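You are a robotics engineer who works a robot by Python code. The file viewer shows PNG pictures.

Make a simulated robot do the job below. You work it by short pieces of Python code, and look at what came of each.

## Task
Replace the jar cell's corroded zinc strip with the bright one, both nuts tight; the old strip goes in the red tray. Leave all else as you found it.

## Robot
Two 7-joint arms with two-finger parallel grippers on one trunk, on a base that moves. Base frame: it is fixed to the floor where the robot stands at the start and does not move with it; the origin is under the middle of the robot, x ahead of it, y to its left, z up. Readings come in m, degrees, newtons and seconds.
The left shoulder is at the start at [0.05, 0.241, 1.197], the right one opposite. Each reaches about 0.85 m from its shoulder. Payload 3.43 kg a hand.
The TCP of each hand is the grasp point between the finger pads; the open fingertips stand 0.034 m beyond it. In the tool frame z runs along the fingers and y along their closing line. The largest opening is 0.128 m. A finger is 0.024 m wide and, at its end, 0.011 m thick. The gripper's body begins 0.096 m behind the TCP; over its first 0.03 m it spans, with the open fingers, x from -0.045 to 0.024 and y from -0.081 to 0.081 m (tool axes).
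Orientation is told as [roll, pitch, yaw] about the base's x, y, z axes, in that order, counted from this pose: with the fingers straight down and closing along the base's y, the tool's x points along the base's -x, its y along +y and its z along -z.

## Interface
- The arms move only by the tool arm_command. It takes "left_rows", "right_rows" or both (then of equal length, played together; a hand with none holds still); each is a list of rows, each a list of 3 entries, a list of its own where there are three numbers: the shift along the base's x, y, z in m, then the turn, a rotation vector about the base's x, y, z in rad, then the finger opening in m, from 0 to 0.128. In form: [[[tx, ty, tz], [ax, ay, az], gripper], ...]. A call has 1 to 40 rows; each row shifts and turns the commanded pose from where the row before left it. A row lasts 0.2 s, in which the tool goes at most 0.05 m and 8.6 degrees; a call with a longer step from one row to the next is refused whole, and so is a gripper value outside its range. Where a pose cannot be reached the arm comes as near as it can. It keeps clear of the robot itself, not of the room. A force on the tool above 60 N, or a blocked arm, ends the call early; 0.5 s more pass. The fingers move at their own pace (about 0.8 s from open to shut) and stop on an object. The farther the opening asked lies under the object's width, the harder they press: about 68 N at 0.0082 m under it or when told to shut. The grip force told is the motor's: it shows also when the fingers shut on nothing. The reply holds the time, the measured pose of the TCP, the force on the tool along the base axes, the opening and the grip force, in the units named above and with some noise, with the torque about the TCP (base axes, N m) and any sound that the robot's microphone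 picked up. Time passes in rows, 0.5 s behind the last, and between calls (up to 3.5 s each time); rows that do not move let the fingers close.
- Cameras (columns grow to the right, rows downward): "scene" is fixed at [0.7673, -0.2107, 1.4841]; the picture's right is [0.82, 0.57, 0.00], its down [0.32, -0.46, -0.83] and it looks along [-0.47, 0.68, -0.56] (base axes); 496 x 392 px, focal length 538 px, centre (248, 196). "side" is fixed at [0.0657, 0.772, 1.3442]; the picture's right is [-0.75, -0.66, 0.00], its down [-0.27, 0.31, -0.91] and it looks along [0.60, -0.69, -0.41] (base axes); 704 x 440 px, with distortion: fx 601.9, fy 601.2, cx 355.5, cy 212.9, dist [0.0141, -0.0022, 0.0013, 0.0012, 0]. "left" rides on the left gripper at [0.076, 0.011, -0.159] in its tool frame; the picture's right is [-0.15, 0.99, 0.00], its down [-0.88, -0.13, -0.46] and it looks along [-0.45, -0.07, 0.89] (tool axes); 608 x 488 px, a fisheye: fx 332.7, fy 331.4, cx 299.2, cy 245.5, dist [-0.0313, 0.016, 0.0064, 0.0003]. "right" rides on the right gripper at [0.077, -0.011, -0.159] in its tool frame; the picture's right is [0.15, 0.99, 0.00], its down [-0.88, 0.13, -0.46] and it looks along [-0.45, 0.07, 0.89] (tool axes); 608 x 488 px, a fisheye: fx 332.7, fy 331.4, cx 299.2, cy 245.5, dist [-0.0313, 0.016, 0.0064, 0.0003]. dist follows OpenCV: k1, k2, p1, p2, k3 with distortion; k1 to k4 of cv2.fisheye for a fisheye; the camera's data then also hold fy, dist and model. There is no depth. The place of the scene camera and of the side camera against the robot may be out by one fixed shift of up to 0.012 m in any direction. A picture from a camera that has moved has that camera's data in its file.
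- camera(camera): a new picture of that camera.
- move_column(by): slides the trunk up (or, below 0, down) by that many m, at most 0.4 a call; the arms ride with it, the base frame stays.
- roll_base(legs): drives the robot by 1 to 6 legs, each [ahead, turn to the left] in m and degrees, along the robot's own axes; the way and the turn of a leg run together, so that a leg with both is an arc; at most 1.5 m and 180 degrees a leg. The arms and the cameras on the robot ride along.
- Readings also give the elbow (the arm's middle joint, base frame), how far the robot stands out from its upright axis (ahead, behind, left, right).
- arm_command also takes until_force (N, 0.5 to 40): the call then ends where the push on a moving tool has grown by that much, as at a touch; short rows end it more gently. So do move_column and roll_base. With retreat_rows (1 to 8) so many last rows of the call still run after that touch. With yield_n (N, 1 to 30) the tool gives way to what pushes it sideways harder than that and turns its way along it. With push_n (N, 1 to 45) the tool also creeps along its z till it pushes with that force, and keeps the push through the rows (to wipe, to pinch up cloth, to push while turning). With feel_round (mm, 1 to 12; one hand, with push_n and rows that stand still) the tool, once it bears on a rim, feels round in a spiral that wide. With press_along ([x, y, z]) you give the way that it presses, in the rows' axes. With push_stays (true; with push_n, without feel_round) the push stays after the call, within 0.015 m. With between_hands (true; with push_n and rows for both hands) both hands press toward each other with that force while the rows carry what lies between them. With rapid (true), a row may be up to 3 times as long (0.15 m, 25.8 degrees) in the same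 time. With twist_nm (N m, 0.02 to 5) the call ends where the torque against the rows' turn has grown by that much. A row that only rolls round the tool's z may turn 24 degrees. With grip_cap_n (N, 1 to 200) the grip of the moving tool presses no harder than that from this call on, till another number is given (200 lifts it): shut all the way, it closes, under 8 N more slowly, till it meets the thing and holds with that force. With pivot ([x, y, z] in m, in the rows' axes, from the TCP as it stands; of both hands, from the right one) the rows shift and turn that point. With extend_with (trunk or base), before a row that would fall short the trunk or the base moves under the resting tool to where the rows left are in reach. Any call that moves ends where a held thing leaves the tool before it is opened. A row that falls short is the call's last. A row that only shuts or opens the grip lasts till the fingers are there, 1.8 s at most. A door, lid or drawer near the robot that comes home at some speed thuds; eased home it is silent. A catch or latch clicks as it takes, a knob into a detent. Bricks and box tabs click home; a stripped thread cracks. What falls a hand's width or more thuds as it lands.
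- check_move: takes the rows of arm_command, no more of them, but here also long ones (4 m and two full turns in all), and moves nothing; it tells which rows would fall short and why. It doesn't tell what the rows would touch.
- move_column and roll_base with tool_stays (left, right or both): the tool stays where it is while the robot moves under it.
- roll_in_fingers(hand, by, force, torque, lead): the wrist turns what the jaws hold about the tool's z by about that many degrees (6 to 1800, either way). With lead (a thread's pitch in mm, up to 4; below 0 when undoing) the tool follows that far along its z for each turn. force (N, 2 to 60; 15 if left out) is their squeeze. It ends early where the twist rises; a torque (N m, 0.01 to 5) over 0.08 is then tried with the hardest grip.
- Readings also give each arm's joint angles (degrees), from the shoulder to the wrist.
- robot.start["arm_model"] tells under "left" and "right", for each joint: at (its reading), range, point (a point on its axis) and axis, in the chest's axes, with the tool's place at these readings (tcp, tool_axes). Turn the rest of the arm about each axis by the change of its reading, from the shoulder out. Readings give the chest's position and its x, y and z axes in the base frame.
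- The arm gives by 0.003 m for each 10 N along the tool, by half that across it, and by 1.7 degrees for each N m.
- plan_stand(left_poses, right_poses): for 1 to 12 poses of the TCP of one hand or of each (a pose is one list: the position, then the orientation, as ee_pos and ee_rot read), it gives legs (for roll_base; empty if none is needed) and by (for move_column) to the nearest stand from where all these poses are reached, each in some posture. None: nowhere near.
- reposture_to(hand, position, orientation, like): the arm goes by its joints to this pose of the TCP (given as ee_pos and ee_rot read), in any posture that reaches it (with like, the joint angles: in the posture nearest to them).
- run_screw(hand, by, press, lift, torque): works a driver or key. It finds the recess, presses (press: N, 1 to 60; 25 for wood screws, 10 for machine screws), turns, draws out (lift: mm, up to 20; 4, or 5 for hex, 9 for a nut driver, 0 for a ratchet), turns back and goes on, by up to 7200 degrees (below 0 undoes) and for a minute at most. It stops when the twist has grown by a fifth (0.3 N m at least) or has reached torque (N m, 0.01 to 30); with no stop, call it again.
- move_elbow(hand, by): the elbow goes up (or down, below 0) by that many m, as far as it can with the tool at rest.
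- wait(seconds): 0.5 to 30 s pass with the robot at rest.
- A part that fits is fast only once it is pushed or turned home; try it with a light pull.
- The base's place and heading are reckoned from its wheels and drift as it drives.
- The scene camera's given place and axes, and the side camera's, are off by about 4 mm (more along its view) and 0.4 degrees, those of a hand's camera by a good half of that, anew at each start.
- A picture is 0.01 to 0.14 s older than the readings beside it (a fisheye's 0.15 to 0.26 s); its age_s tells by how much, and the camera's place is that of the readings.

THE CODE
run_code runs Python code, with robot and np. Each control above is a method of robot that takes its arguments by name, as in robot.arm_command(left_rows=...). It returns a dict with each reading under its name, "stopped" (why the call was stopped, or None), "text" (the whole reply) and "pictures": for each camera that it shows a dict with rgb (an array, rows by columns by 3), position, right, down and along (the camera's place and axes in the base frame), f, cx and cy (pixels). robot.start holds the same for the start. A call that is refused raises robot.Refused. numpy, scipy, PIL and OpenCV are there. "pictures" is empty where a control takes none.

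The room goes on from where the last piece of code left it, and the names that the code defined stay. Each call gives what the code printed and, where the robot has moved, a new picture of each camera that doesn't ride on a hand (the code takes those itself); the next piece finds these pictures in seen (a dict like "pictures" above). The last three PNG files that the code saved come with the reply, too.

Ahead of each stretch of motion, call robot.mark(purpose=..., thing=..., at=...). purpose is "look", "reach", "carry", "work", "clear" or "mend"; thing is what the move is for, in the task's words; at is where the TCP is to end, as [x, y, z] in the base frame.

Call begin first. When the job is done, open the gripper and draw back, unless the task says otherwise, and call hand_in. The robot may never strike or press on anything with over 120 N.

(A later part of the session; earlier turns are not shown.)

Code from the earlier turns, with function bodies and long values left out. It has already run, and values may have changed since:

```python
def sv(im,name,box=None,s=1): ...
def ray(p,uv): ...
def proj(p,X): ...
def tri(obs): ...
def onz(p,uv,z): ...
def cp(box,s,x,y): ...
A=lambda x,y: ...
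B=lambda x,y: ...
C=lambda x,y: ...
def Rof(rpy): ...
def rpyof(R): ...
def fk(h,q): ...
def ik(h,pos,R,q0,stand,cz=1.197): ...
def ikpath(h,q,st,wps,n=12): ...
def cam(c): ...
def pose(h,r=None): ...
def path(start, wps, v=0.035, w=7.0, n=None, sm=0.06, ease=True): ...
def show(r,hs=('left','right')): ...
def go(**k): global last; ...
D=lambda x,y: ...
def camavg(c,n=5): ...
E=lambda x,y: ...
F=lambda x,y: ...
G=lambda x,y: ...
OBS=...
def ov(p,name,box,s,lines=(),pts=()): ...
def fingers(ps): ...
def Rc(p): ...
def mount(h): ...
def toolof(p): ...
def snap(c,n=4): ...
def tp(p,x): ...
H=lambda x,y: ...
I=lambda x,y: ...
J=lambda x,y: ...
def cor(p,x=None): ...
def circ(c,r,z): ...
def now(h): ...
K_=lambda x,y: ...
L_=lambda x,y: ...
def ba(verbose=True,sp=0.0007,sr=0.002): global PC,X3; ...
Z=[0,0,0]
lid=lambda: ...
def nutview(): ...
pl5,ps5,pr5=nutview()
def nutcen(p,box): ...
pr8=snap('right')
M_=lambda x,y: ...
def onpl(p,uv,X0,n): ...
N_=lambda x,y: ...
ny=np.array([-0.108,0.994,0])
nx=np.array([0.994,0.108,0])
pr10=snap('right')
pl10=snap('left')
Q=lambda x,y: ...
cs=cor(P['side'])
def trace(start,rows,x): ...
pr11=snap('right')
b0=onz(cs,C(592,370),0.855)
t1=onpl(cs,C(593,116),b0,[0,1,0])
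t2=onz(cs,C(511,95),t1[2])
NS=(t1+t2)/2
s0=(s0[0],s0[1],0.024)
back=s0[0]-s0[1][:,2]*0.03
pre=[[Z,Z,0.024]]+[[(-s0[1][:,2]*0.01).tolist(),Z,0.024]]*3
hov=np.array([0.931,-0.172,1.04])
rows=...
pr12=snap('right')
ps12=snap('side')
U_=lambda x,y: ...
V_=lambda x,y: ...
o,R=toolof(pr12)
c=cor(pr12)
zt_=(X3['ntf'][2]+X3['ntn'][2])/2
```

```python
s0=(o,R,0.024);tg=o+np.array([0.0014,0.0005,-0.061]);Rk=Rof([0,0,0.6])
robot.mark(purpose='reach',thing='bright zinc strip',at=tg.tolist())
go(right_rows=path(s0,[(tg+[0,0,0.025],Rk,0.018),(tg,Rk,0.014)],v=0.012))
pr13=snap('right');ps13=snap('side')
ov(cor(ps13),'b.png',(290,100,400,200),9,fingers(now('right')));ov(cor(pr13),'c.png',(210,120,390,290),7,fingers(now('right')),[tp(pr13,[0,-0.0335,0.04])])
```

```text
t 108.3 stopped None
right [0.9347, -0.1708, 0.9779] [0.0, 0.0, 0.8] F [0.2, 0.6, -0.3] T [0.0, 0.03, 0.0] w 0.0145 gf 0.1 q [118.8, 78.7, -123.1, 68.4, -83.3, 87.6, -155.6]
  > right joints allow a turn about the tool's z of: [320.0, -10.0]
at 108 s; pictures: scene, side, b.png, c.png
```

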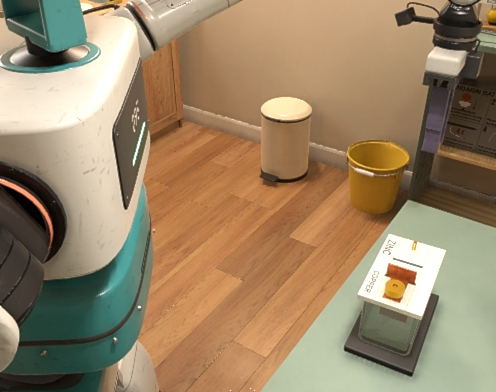

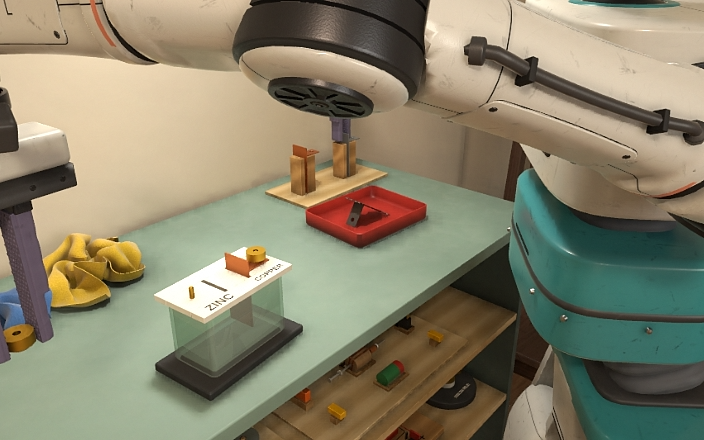

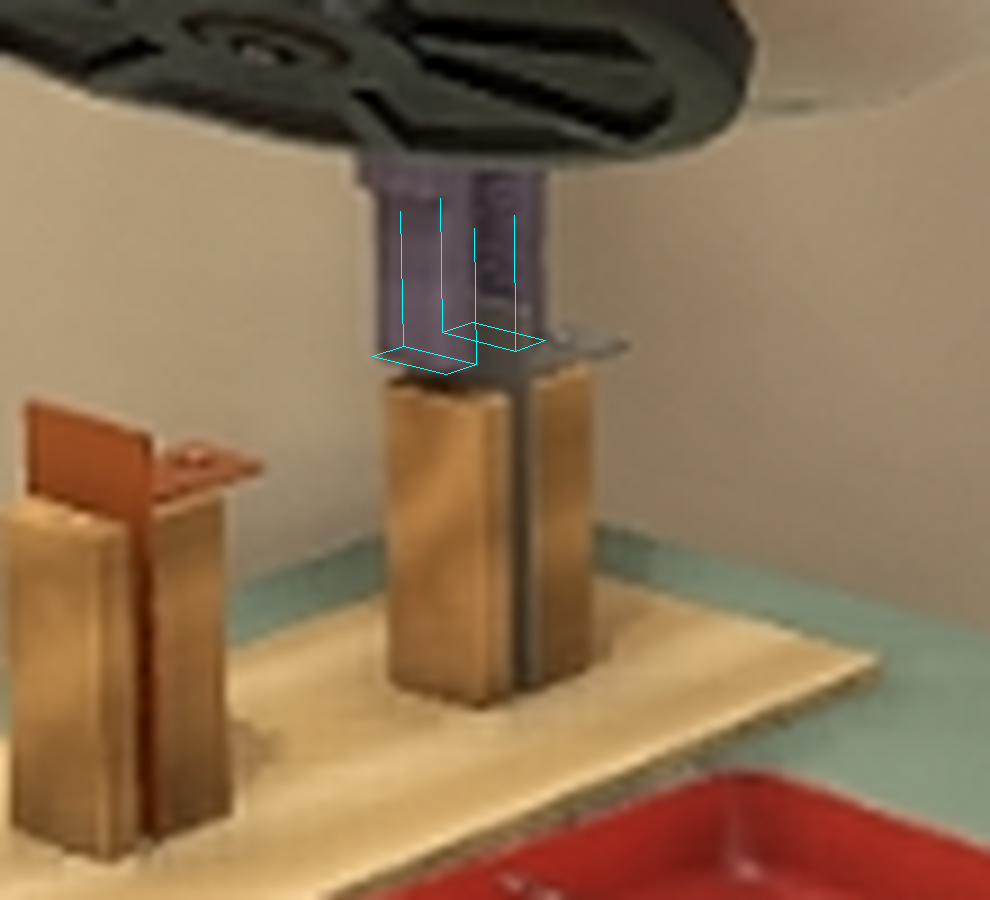

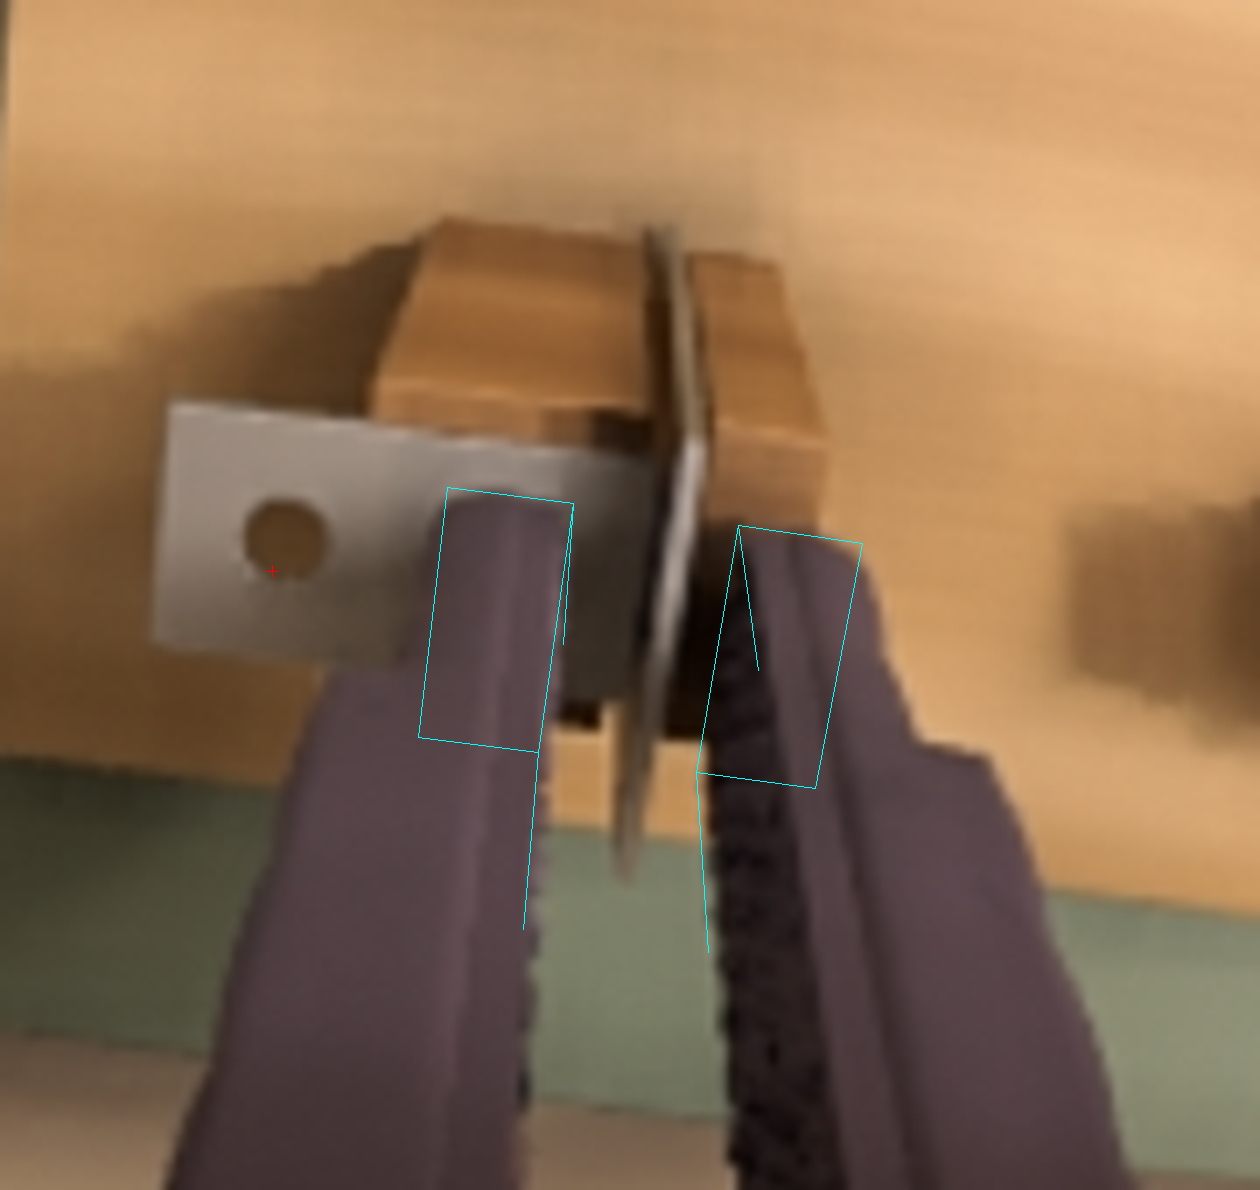

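```python
go(right_rows=[[[-0.0025,0.0002,0],Z,0.014],[Z,Z,0.0],[Z,Z,0.0],[Z,Z,0.0]])
robot.mark(purpose='carry',thing='bright zinc strip (out of its holder)',at=(tg+[0,0,0.09]).tolist())
go(right_rows=[[[0,0,0.005],Z,0.0]]*18,until_force=6)
pr14=snap('right');ps14=snap('side')
ov(cor(ps14),'b.png',(260,90,400,220),8);ov(cor(pr14),'c.png',(210,120,390,290),7,[],[tp(pr14,[0,-0.0335,0.04]),tp(pr14,[0.02,0,0.117]),tp(pr14,[0.02,0,0.019])])
s0=now('right');s0=(s0[0],s0[1],0.0)
SL=np.array([0.610,0.4085,1.09]);Ri=Rof([0,0,-173.7])
rows=path(s0,[(s0[0]+[-0.02,0.0,0.07],Rof([0,0,-12]),0),([0.77,0.13,1.15],Rof([0,0,-90]),0),(SL+[0.005,-0.005,0.05],Rof([0,0,-168]),0),(SL,Ri,0)],v=0.025,sm=0.035)
print(len(rows),robot.check_move(right_rows=rows+[[[0,0,-0.095],Z,0.0]])['text']);print(trace(s0,rows,[0,0,.118]))
```

```text
t 109.7 stopped None
right [0.9325, -0.1705, 0.9781] [0.0, -0.1, 0.8] F [0.2, 0.4, 0.0] T [0.01, 0.03, 0.01] w 0.0007 gf 67.7 q [119.1, 79.4, -122.9, 69.6, -83.7, 87.8, -155.0]
  > left_mean force: [-0.11, 0.18, -0.51]
  > right_mean force: [0.13, -0.4, -0.21]
  > right joints allow a turn about the tool's z of: [320.0, -10.0]
t 113.7 stopped None
right [0.9325, -0.1715, 1.0675] [0.0, -0.1, 0.8] F [0.1, -0.4, -1.3] T [0.01, 0.01, -0.02] w 0.0007 gf 67.6 q [126.5, 76.6, -116.3, 65.6, -86.6, 101.7, -156.2]
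  > right joints allow a turn about the tool's z of: [320.0, -10.0]
33 every row is in reach
[[ 0.9293 -0.1716  0.9586]
 [ 0.9241 -0.1712  0.976 ]
 [ 0.9168 -0.1686  0.9971]
 [ 0.9086 -0.1601  1.0121]
 [ 0.8991 -0.144   1.0194]
 [ 0.8889 -0.1232  1.0219]
 [ 0.8784 -0.1011  1.023 ]
 [ 0.8679 -0.0787  1.0239]
 [ 0.8574 -0.0564  1.0248]
 [ 0.847  -0.034   1.0256]
 [ 0.8365 -0.0116  1.0265]
 [ 0.826   0.0107  1.0274]
 [ 0.8155  0.0331  1.0282]
 [ 0.805   0.0555  1.0291]
 [ 0.7945  0.0778  1.03  ]
 [ 0.7839  0.1001  1.0307]
 [ 0.773   0.1223  1.0312]
 [ 0.7616  0.1442  1.0312]
 [ 0.7496  0.1658  1.0306]
 [ 0.7375  0.1873  1.0299]
 [ 0.7253  0.2088  1.0291]
 [ 0.7131  0.2303  1.0283]
 [ 0.701   0.2518  1.0275]
 [ 0.6888  0.2733  1.0268]
 [ 0.6766  0.2948  1.026 ]
 [ 0.6644  0.3163  1.0252]
 [ 0.6522  0.3378  1.0244]
 [ 0.6402  0.359   1.0233]
 [ 0.6288  0.3789  1.0205]
 [ 0.6197  0.3945  1.0124]
 [ 0.6138  0.4036  0.9962]
 [ 0.6111  0.4072  0.98  ]
 [ 0.61    0.4085  0.972 ]]
at 114 s; pictures: scene, side, b.png, c.png
```

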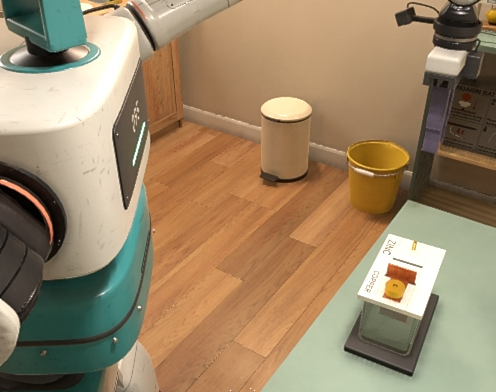

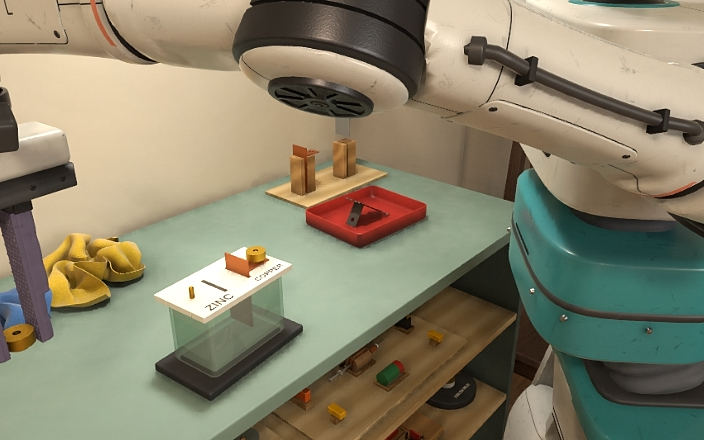

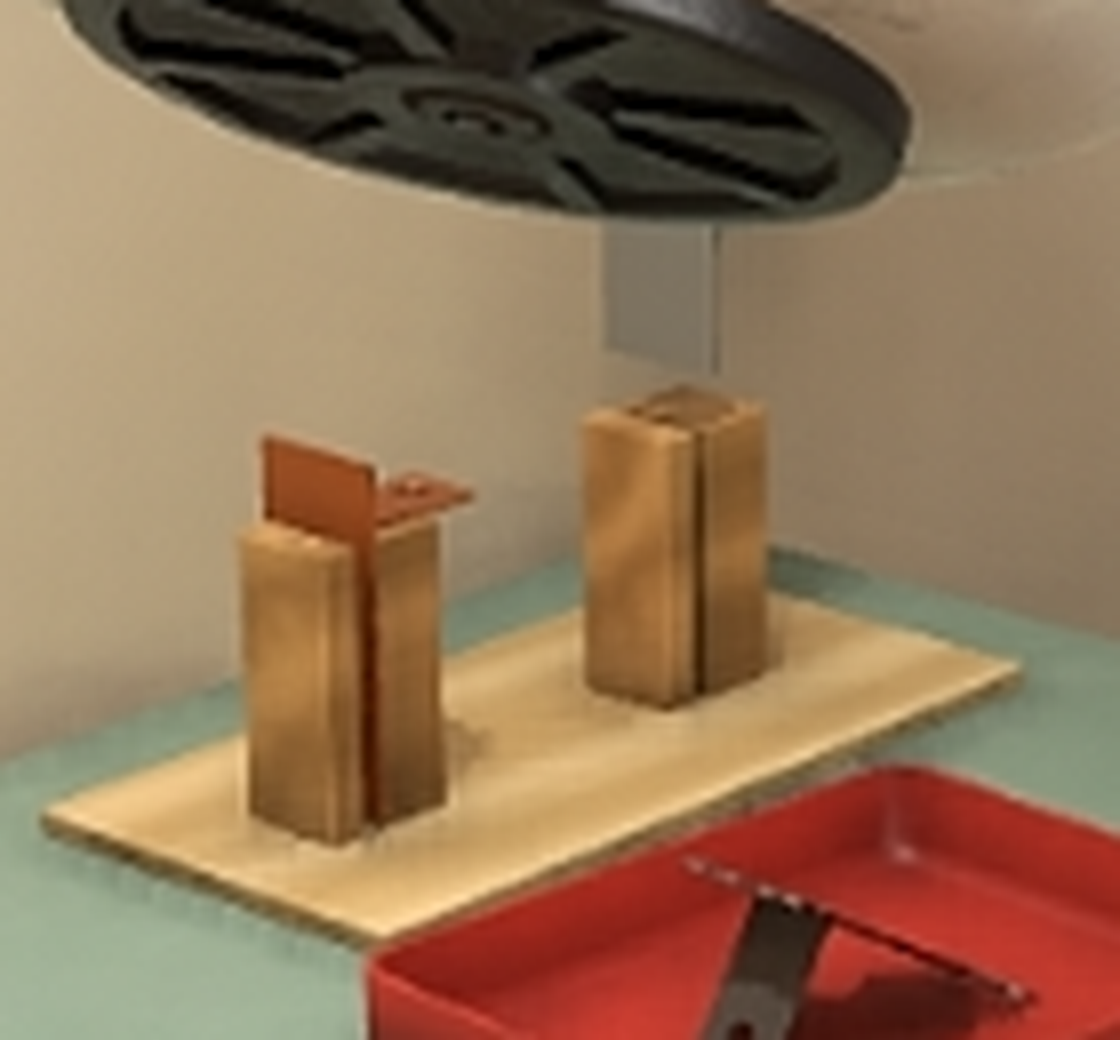

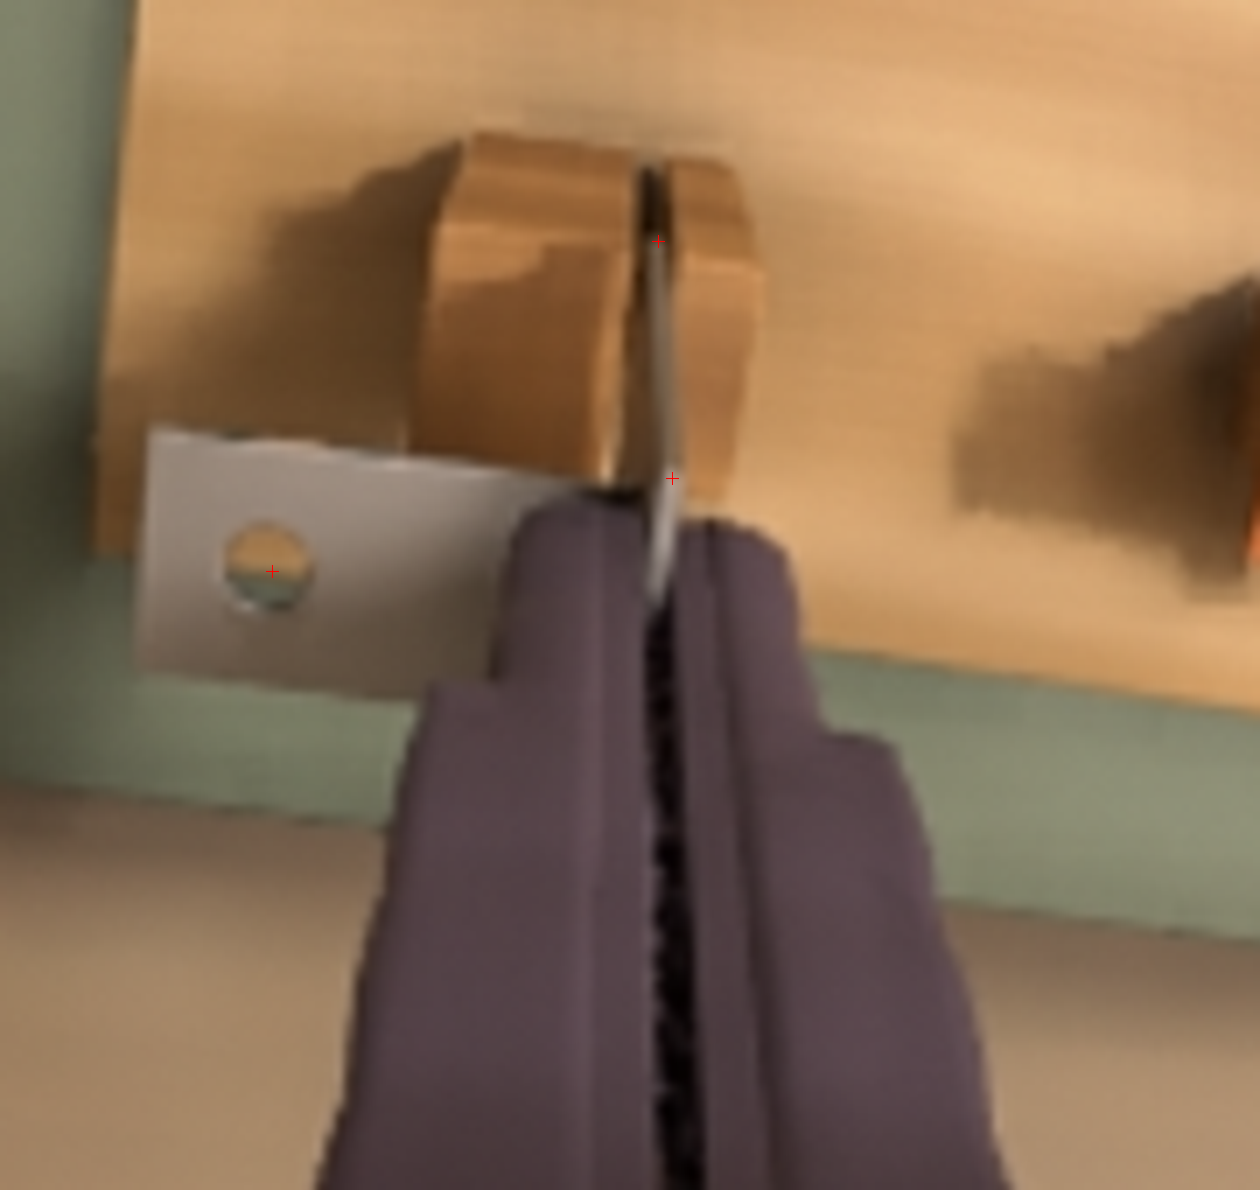

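```python
SL=np.array([0.6105,0.4085,1.086])
rows=path(s0,[(s0[0]+[-0.02,0.0,0.065],Rof([0,0,-12]),0),([0.77,0.13,1.145],Rof([0,0,-90]),0),(SL+[0.005,-0.005,0.05],Rof([0,0,-168]),0),(SL,Ri,0)],v=0.03,sm=0.035)
robot.mark(purpose='carry',thing='bright zinc strip into the jar cell',at=[0.6105,0.4085,0.997])
go(right_rows=rows)
def stripview():
    pr=snap('right');ps=snap('side');pl=snap('left');pc=snap('scene')
    ov(cor(pr),'a.png',(210,110,390,260),7);ov(cor(ps),'b.png',(165,210,265,315),10);ov(cor(pl),'c.png',(10,210,130,320),10)
    return pr,ps,pl,pc
pr15,ps15,pl15,pc15=stripview()
```

```text
t 119.9 stopped None
right [0.6097, 0.4089, 1.0836] [0.0, 0.2, -173.7] F [0.6, 0.2, -0.3] T [-0.04, -0.03, 0.02] w 0.0007 gf 68.3 q [121.7, -4.5, -118.9, 61.4, -47.2, 81.8, 85.2]
  > right joints allow a turn about the tool's z of: [90.0, -260.0]
at 120 s; pictures: scene, side, a.png, b.png, c.png
```

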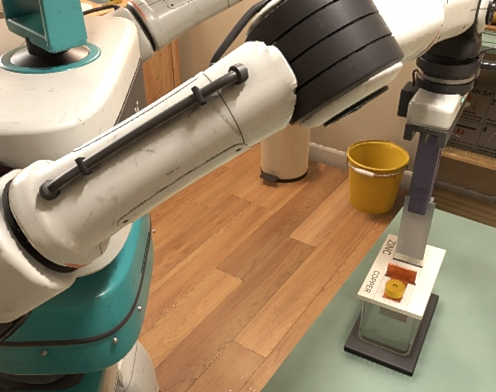

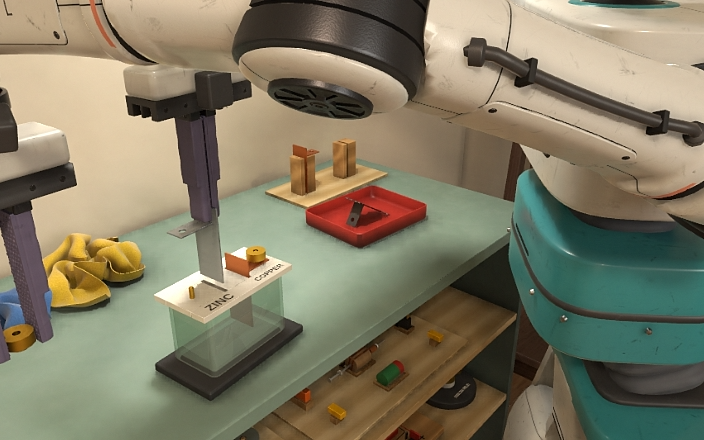

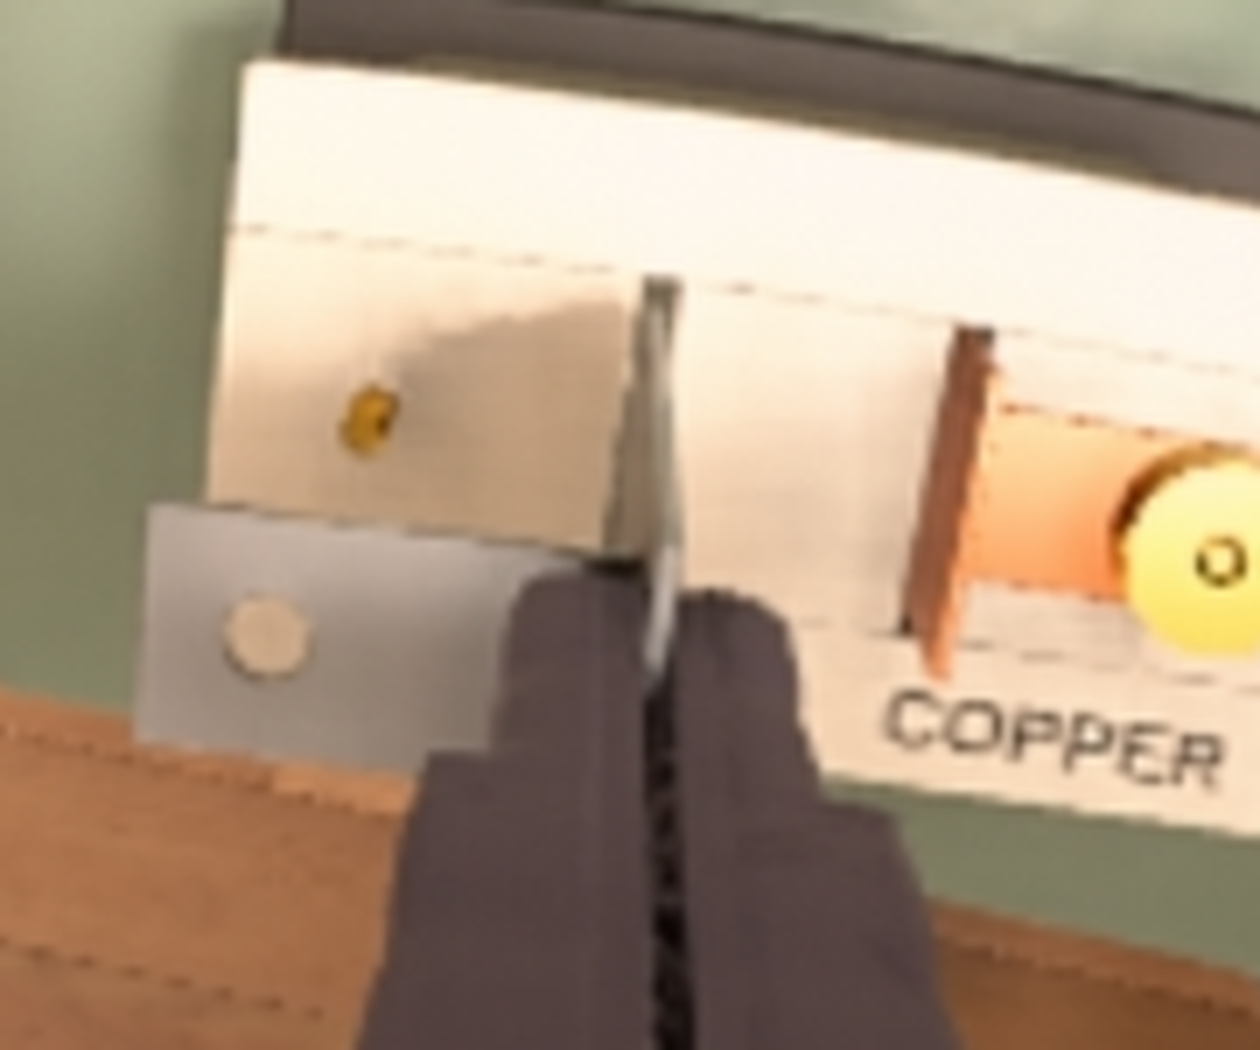

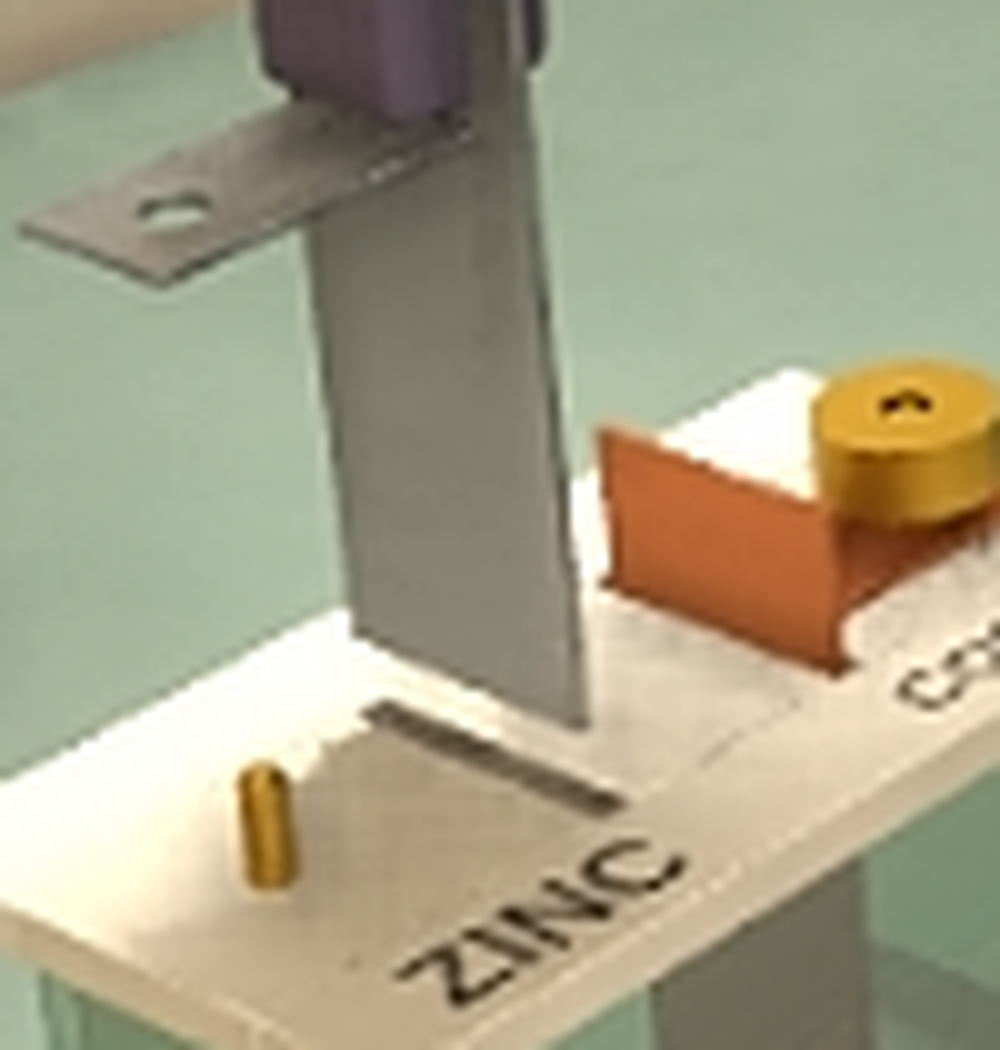

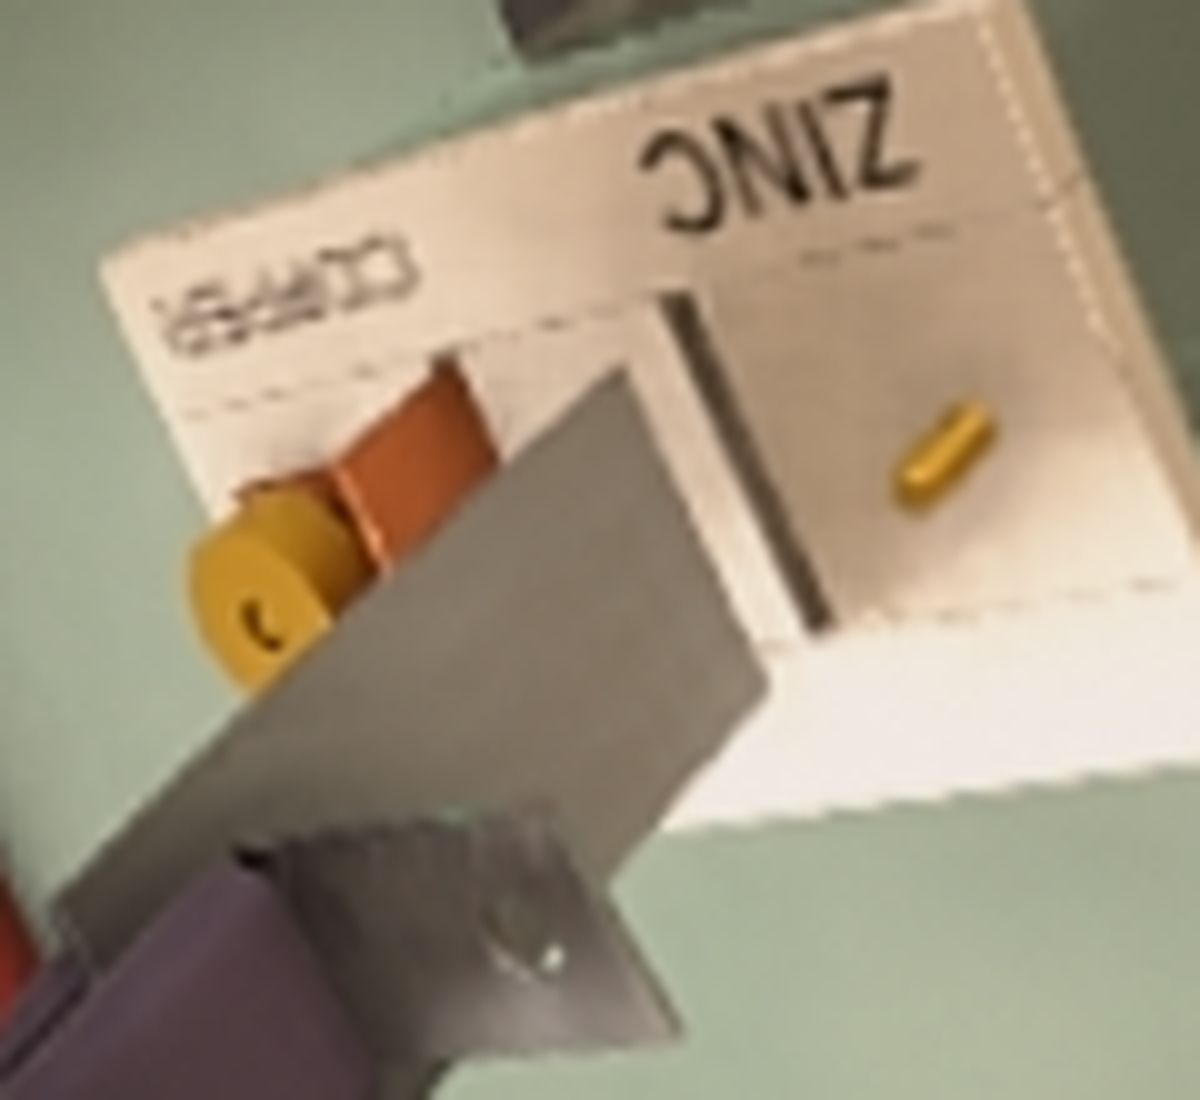

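```python
a_=lambda x,y:cp((210,110),7,x,y);b_=lambda x,y:cp((165,210),10,x,y);c_=lambda x,y:cp((10,210),10,x,y)
r_,s_,l_=cor(pr15),cor(ps15),cor(pl15)
sf=tri([(s_,b_(371,707)),(l_,c_(823,632)),(r_,a_(663,277))]);tf=tri([(s_,b_(353,634)),(l_,c_(769,689)),(r_,a_(657,305))])
sn=tri([(s_,b_(620,808)),(l_,c_(675,291))]);tn=tri([(s_,b_(586,731)),(l_,c_(624,364))])
print(sf,tf,sn,tn)
Rj=np.array([nx,ny,[0,0,1]])
print('far',Rj@(tf[0]-sf[0]),'near',Rj@(tn[0]-sn[0]),np.linalg.norm(sf[0]-sn[0]),np.linalg.norm(tf[0]-tn[0]))
for c,f,pts in[(s_,b_,[(371,707),(620,808),(353,634),(586,731)]),(l_,c_,[(823,632),(675,291),(769,689),(624,364)])]:
    X=[onz(c,f(*u),z) for u,z in zip(pts,[.956,.956]+[.956+(tf[0]-sf[0])[2]]*2)];print(Rj@(X[2]-X[0]),Rj@(X[3]-X[1]))
ov(cor(pc15),'a.png',(375,215,450,290),12)
```

```text
(array([0.6318, 0.4122, 0.9576]), [0.001, 0.0009, 0.0007]) (array([0.6308, 0.4132, 0.9697]), [0.0014, 0.0016, 0.0005]) (array([0.5923, 0.4044, 0.9545]), [0.0004, 0.0004]) (array([0.5947, 0.4055, 0.9658]), [0.0008, 0.0008])
far [-0.0009  0.0011  0.0121] near [0.0025 0.0008 0.0113] 0.04043315674482218 0.03711246741137324
[-0.0017  0.0027  0.0121] [0.0005 0.0035 0.0121]
[-0.0003 -0.0001  0.0121] [0.0024 0.     0.0121]
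at 120 s; pictures: a.png
```

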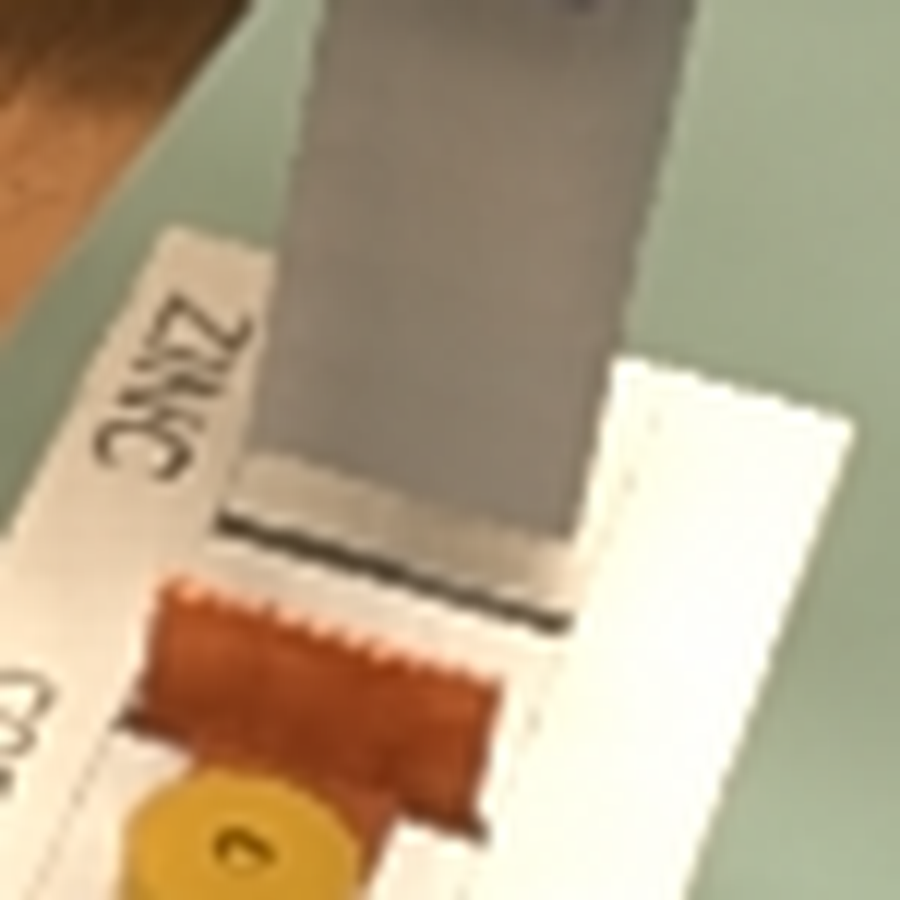

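```python
go(right_rows=[[[-0.0006,-0.0008,-0.003],Z,0.0]]+[[[0,0,-0.003],Z,0.0]]*4+[[[0,0,-0.005],Z,0.0]]*10+[[[0,0,-0.002],Z,0.0]],until_force=3)
pr16,ps16,pl16,pc16=stripview()
```

```text
t 123.5 stopped None
right [0.6105, 0.4084, 1.0175] [-0.1, 0.2, -173.6] F [0.8, 1.3, 0.2] T [0.03, 0.01, 0.01] w 0.0007 gf 68.2 q [117.1, -4.5, -122.9, 66.4, -49.6, 73.2, 87.3]
  > right joints allow a turn about the tool's z of: [90.0, -260.0]
at 124 s; pictures: scene, side, a.png, b.png, c.png
```

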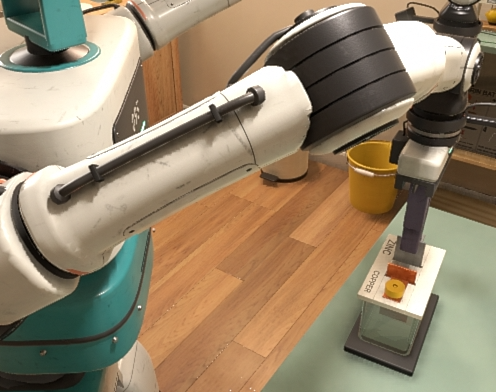

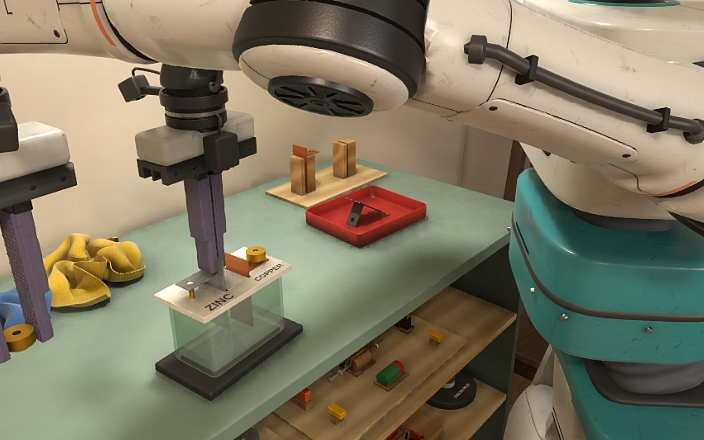

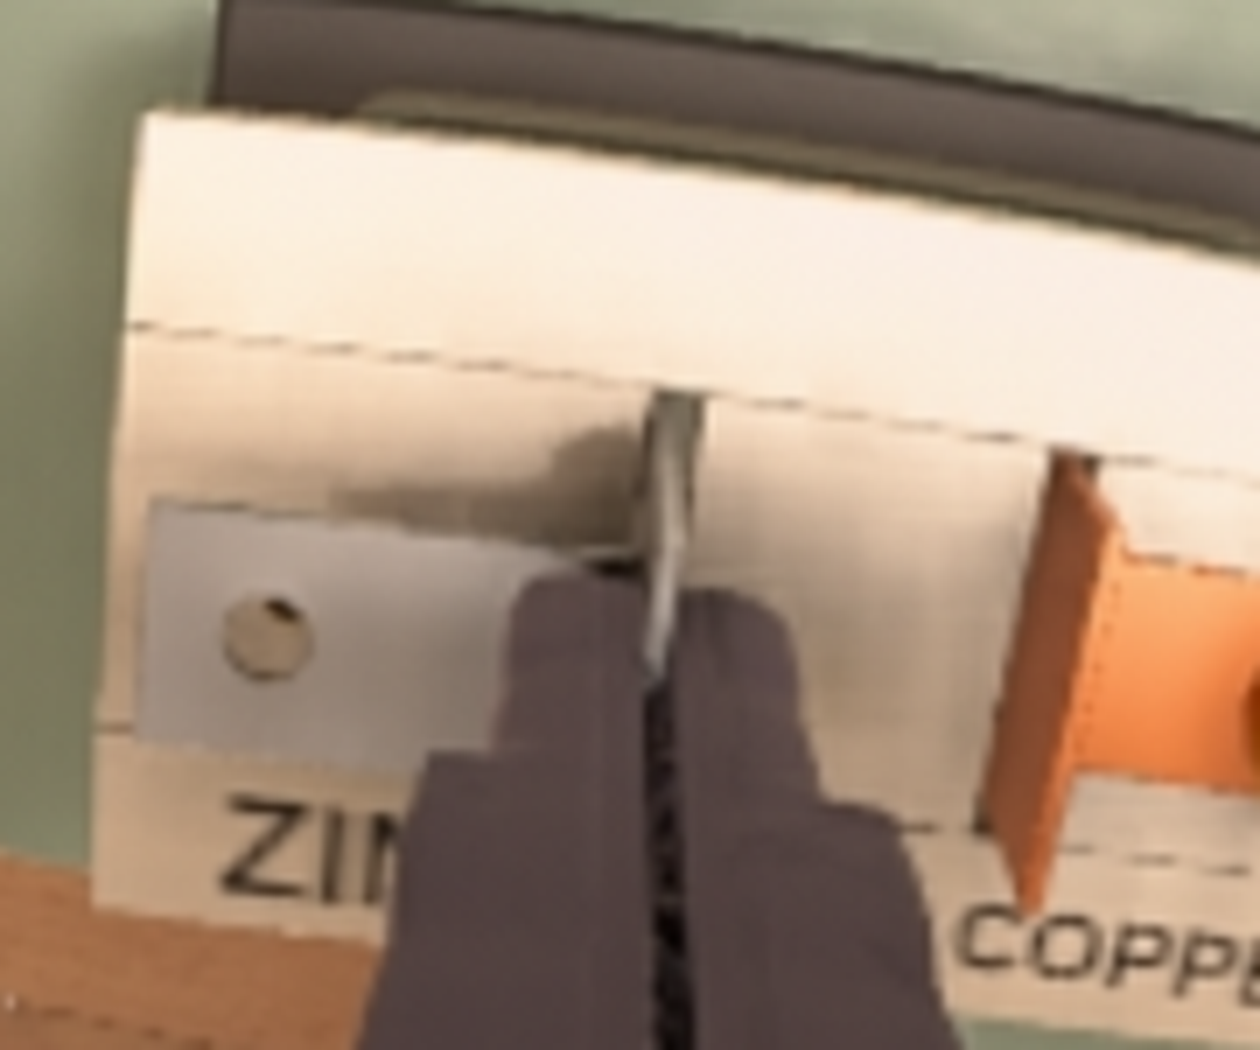

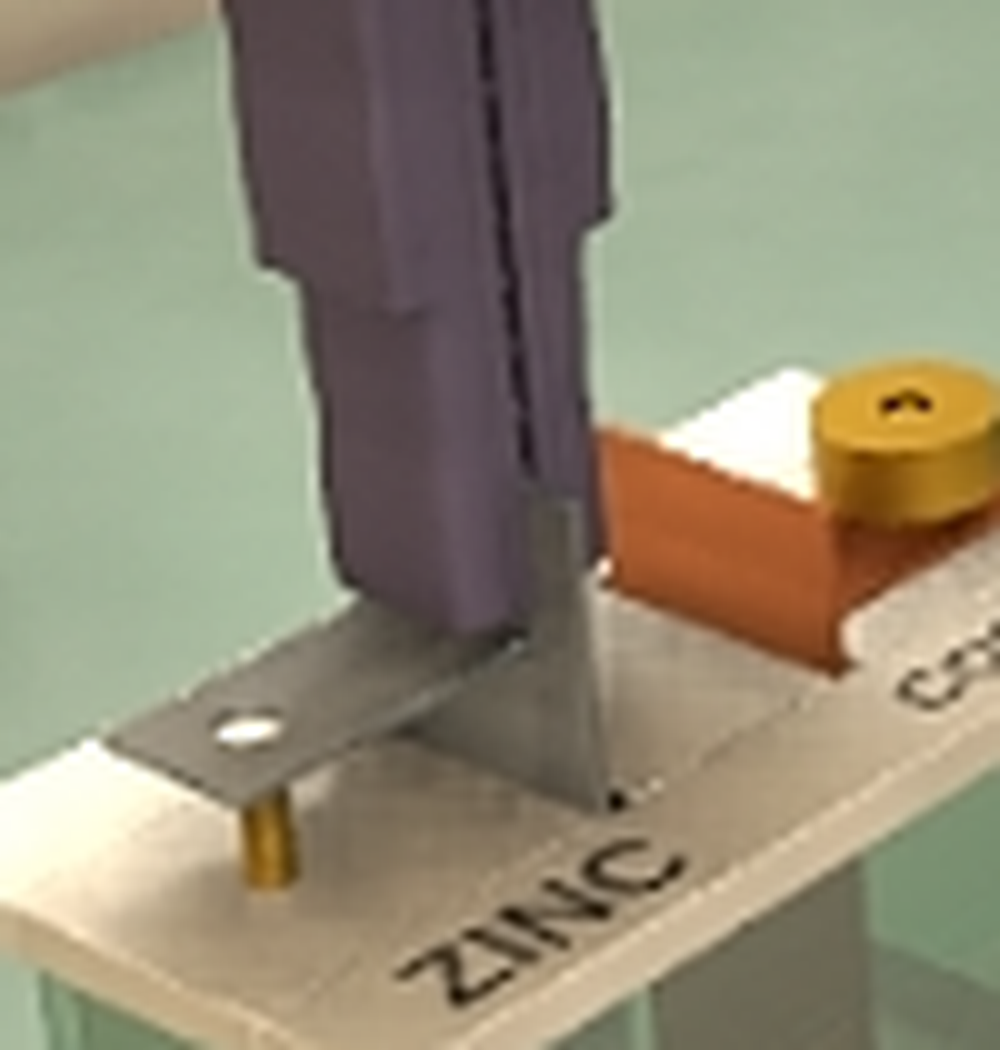

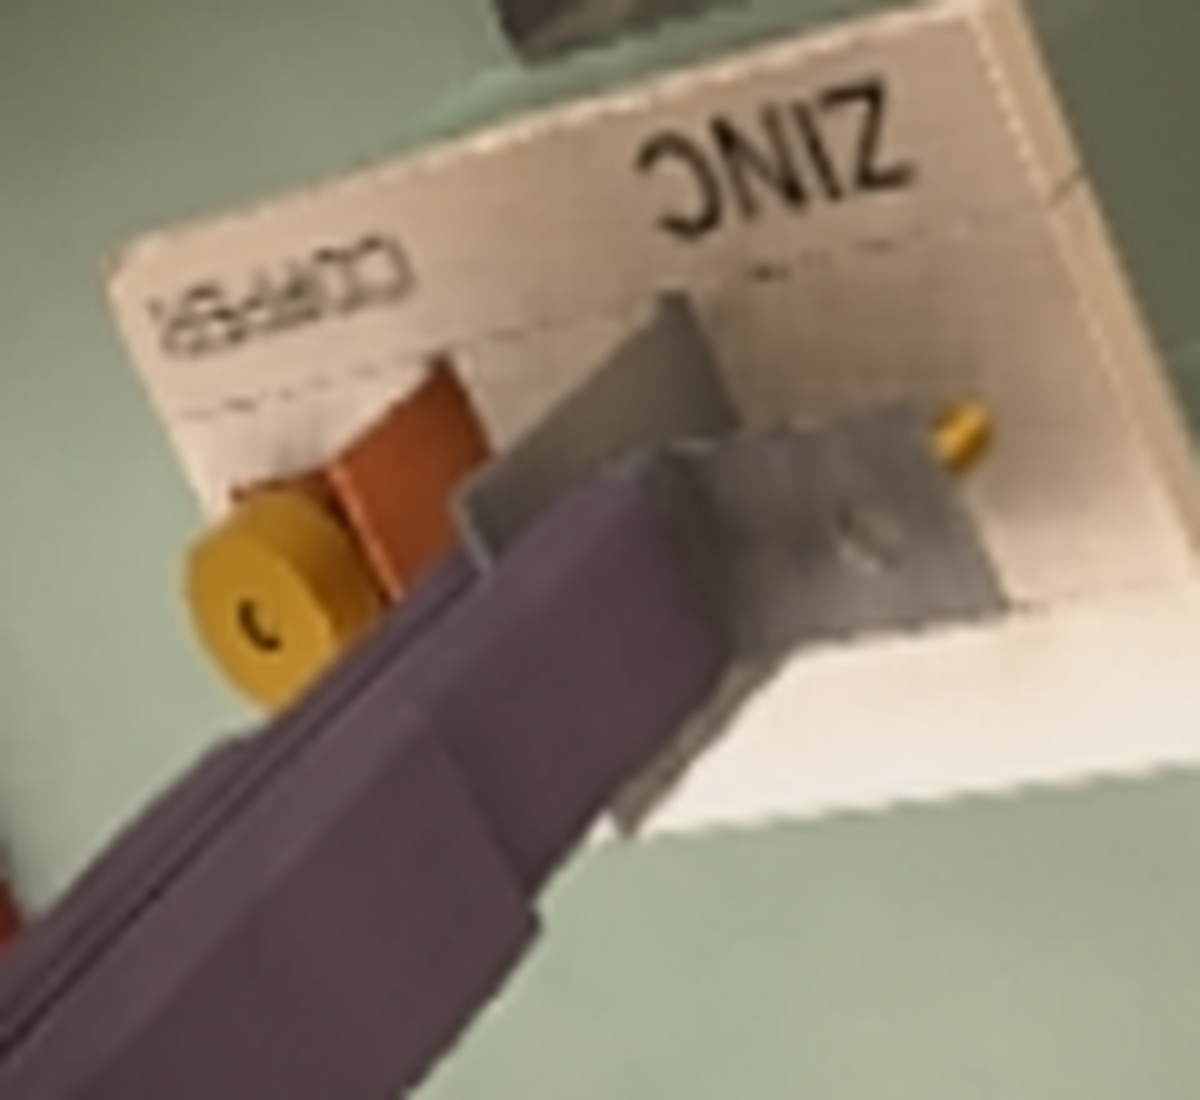

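```python
go(right_rows=[[[0.0009,-0.0003,-0.002],Z,0.0]]+[[[0,0,-0.002],Z,0.0]]*12,until_force=3)
pr17,ps17,pl17,pc17=stripview()
```

```text
t 126.7 stopped stopped in row 13 (right hand): the force on the tool changed by as much as was asked; the commanded pose now lies on the row's line, as far along as the tool got
right [0.6095, 0.4084, 0.9978] [-0.1, 0.2, -173.6] F [0.2, -0.7, 0.2] T [-0.03, 0.02, 0.01] w 0.0007 gf 68.1 q [115.4, -4.6, -123.8, 67.1, -50.7, 71.0, 87.9]
  > right joints allow a turn about the tool's z of: [90.0, -260.0]
  > stopped in row 13 (right hand): the force on the tool changed by as much as was asked; the commanded pose now lies on the row's line, as far along as the tool got
at 127 s; pictures: scene, side, a.png, b.png, c.png
```

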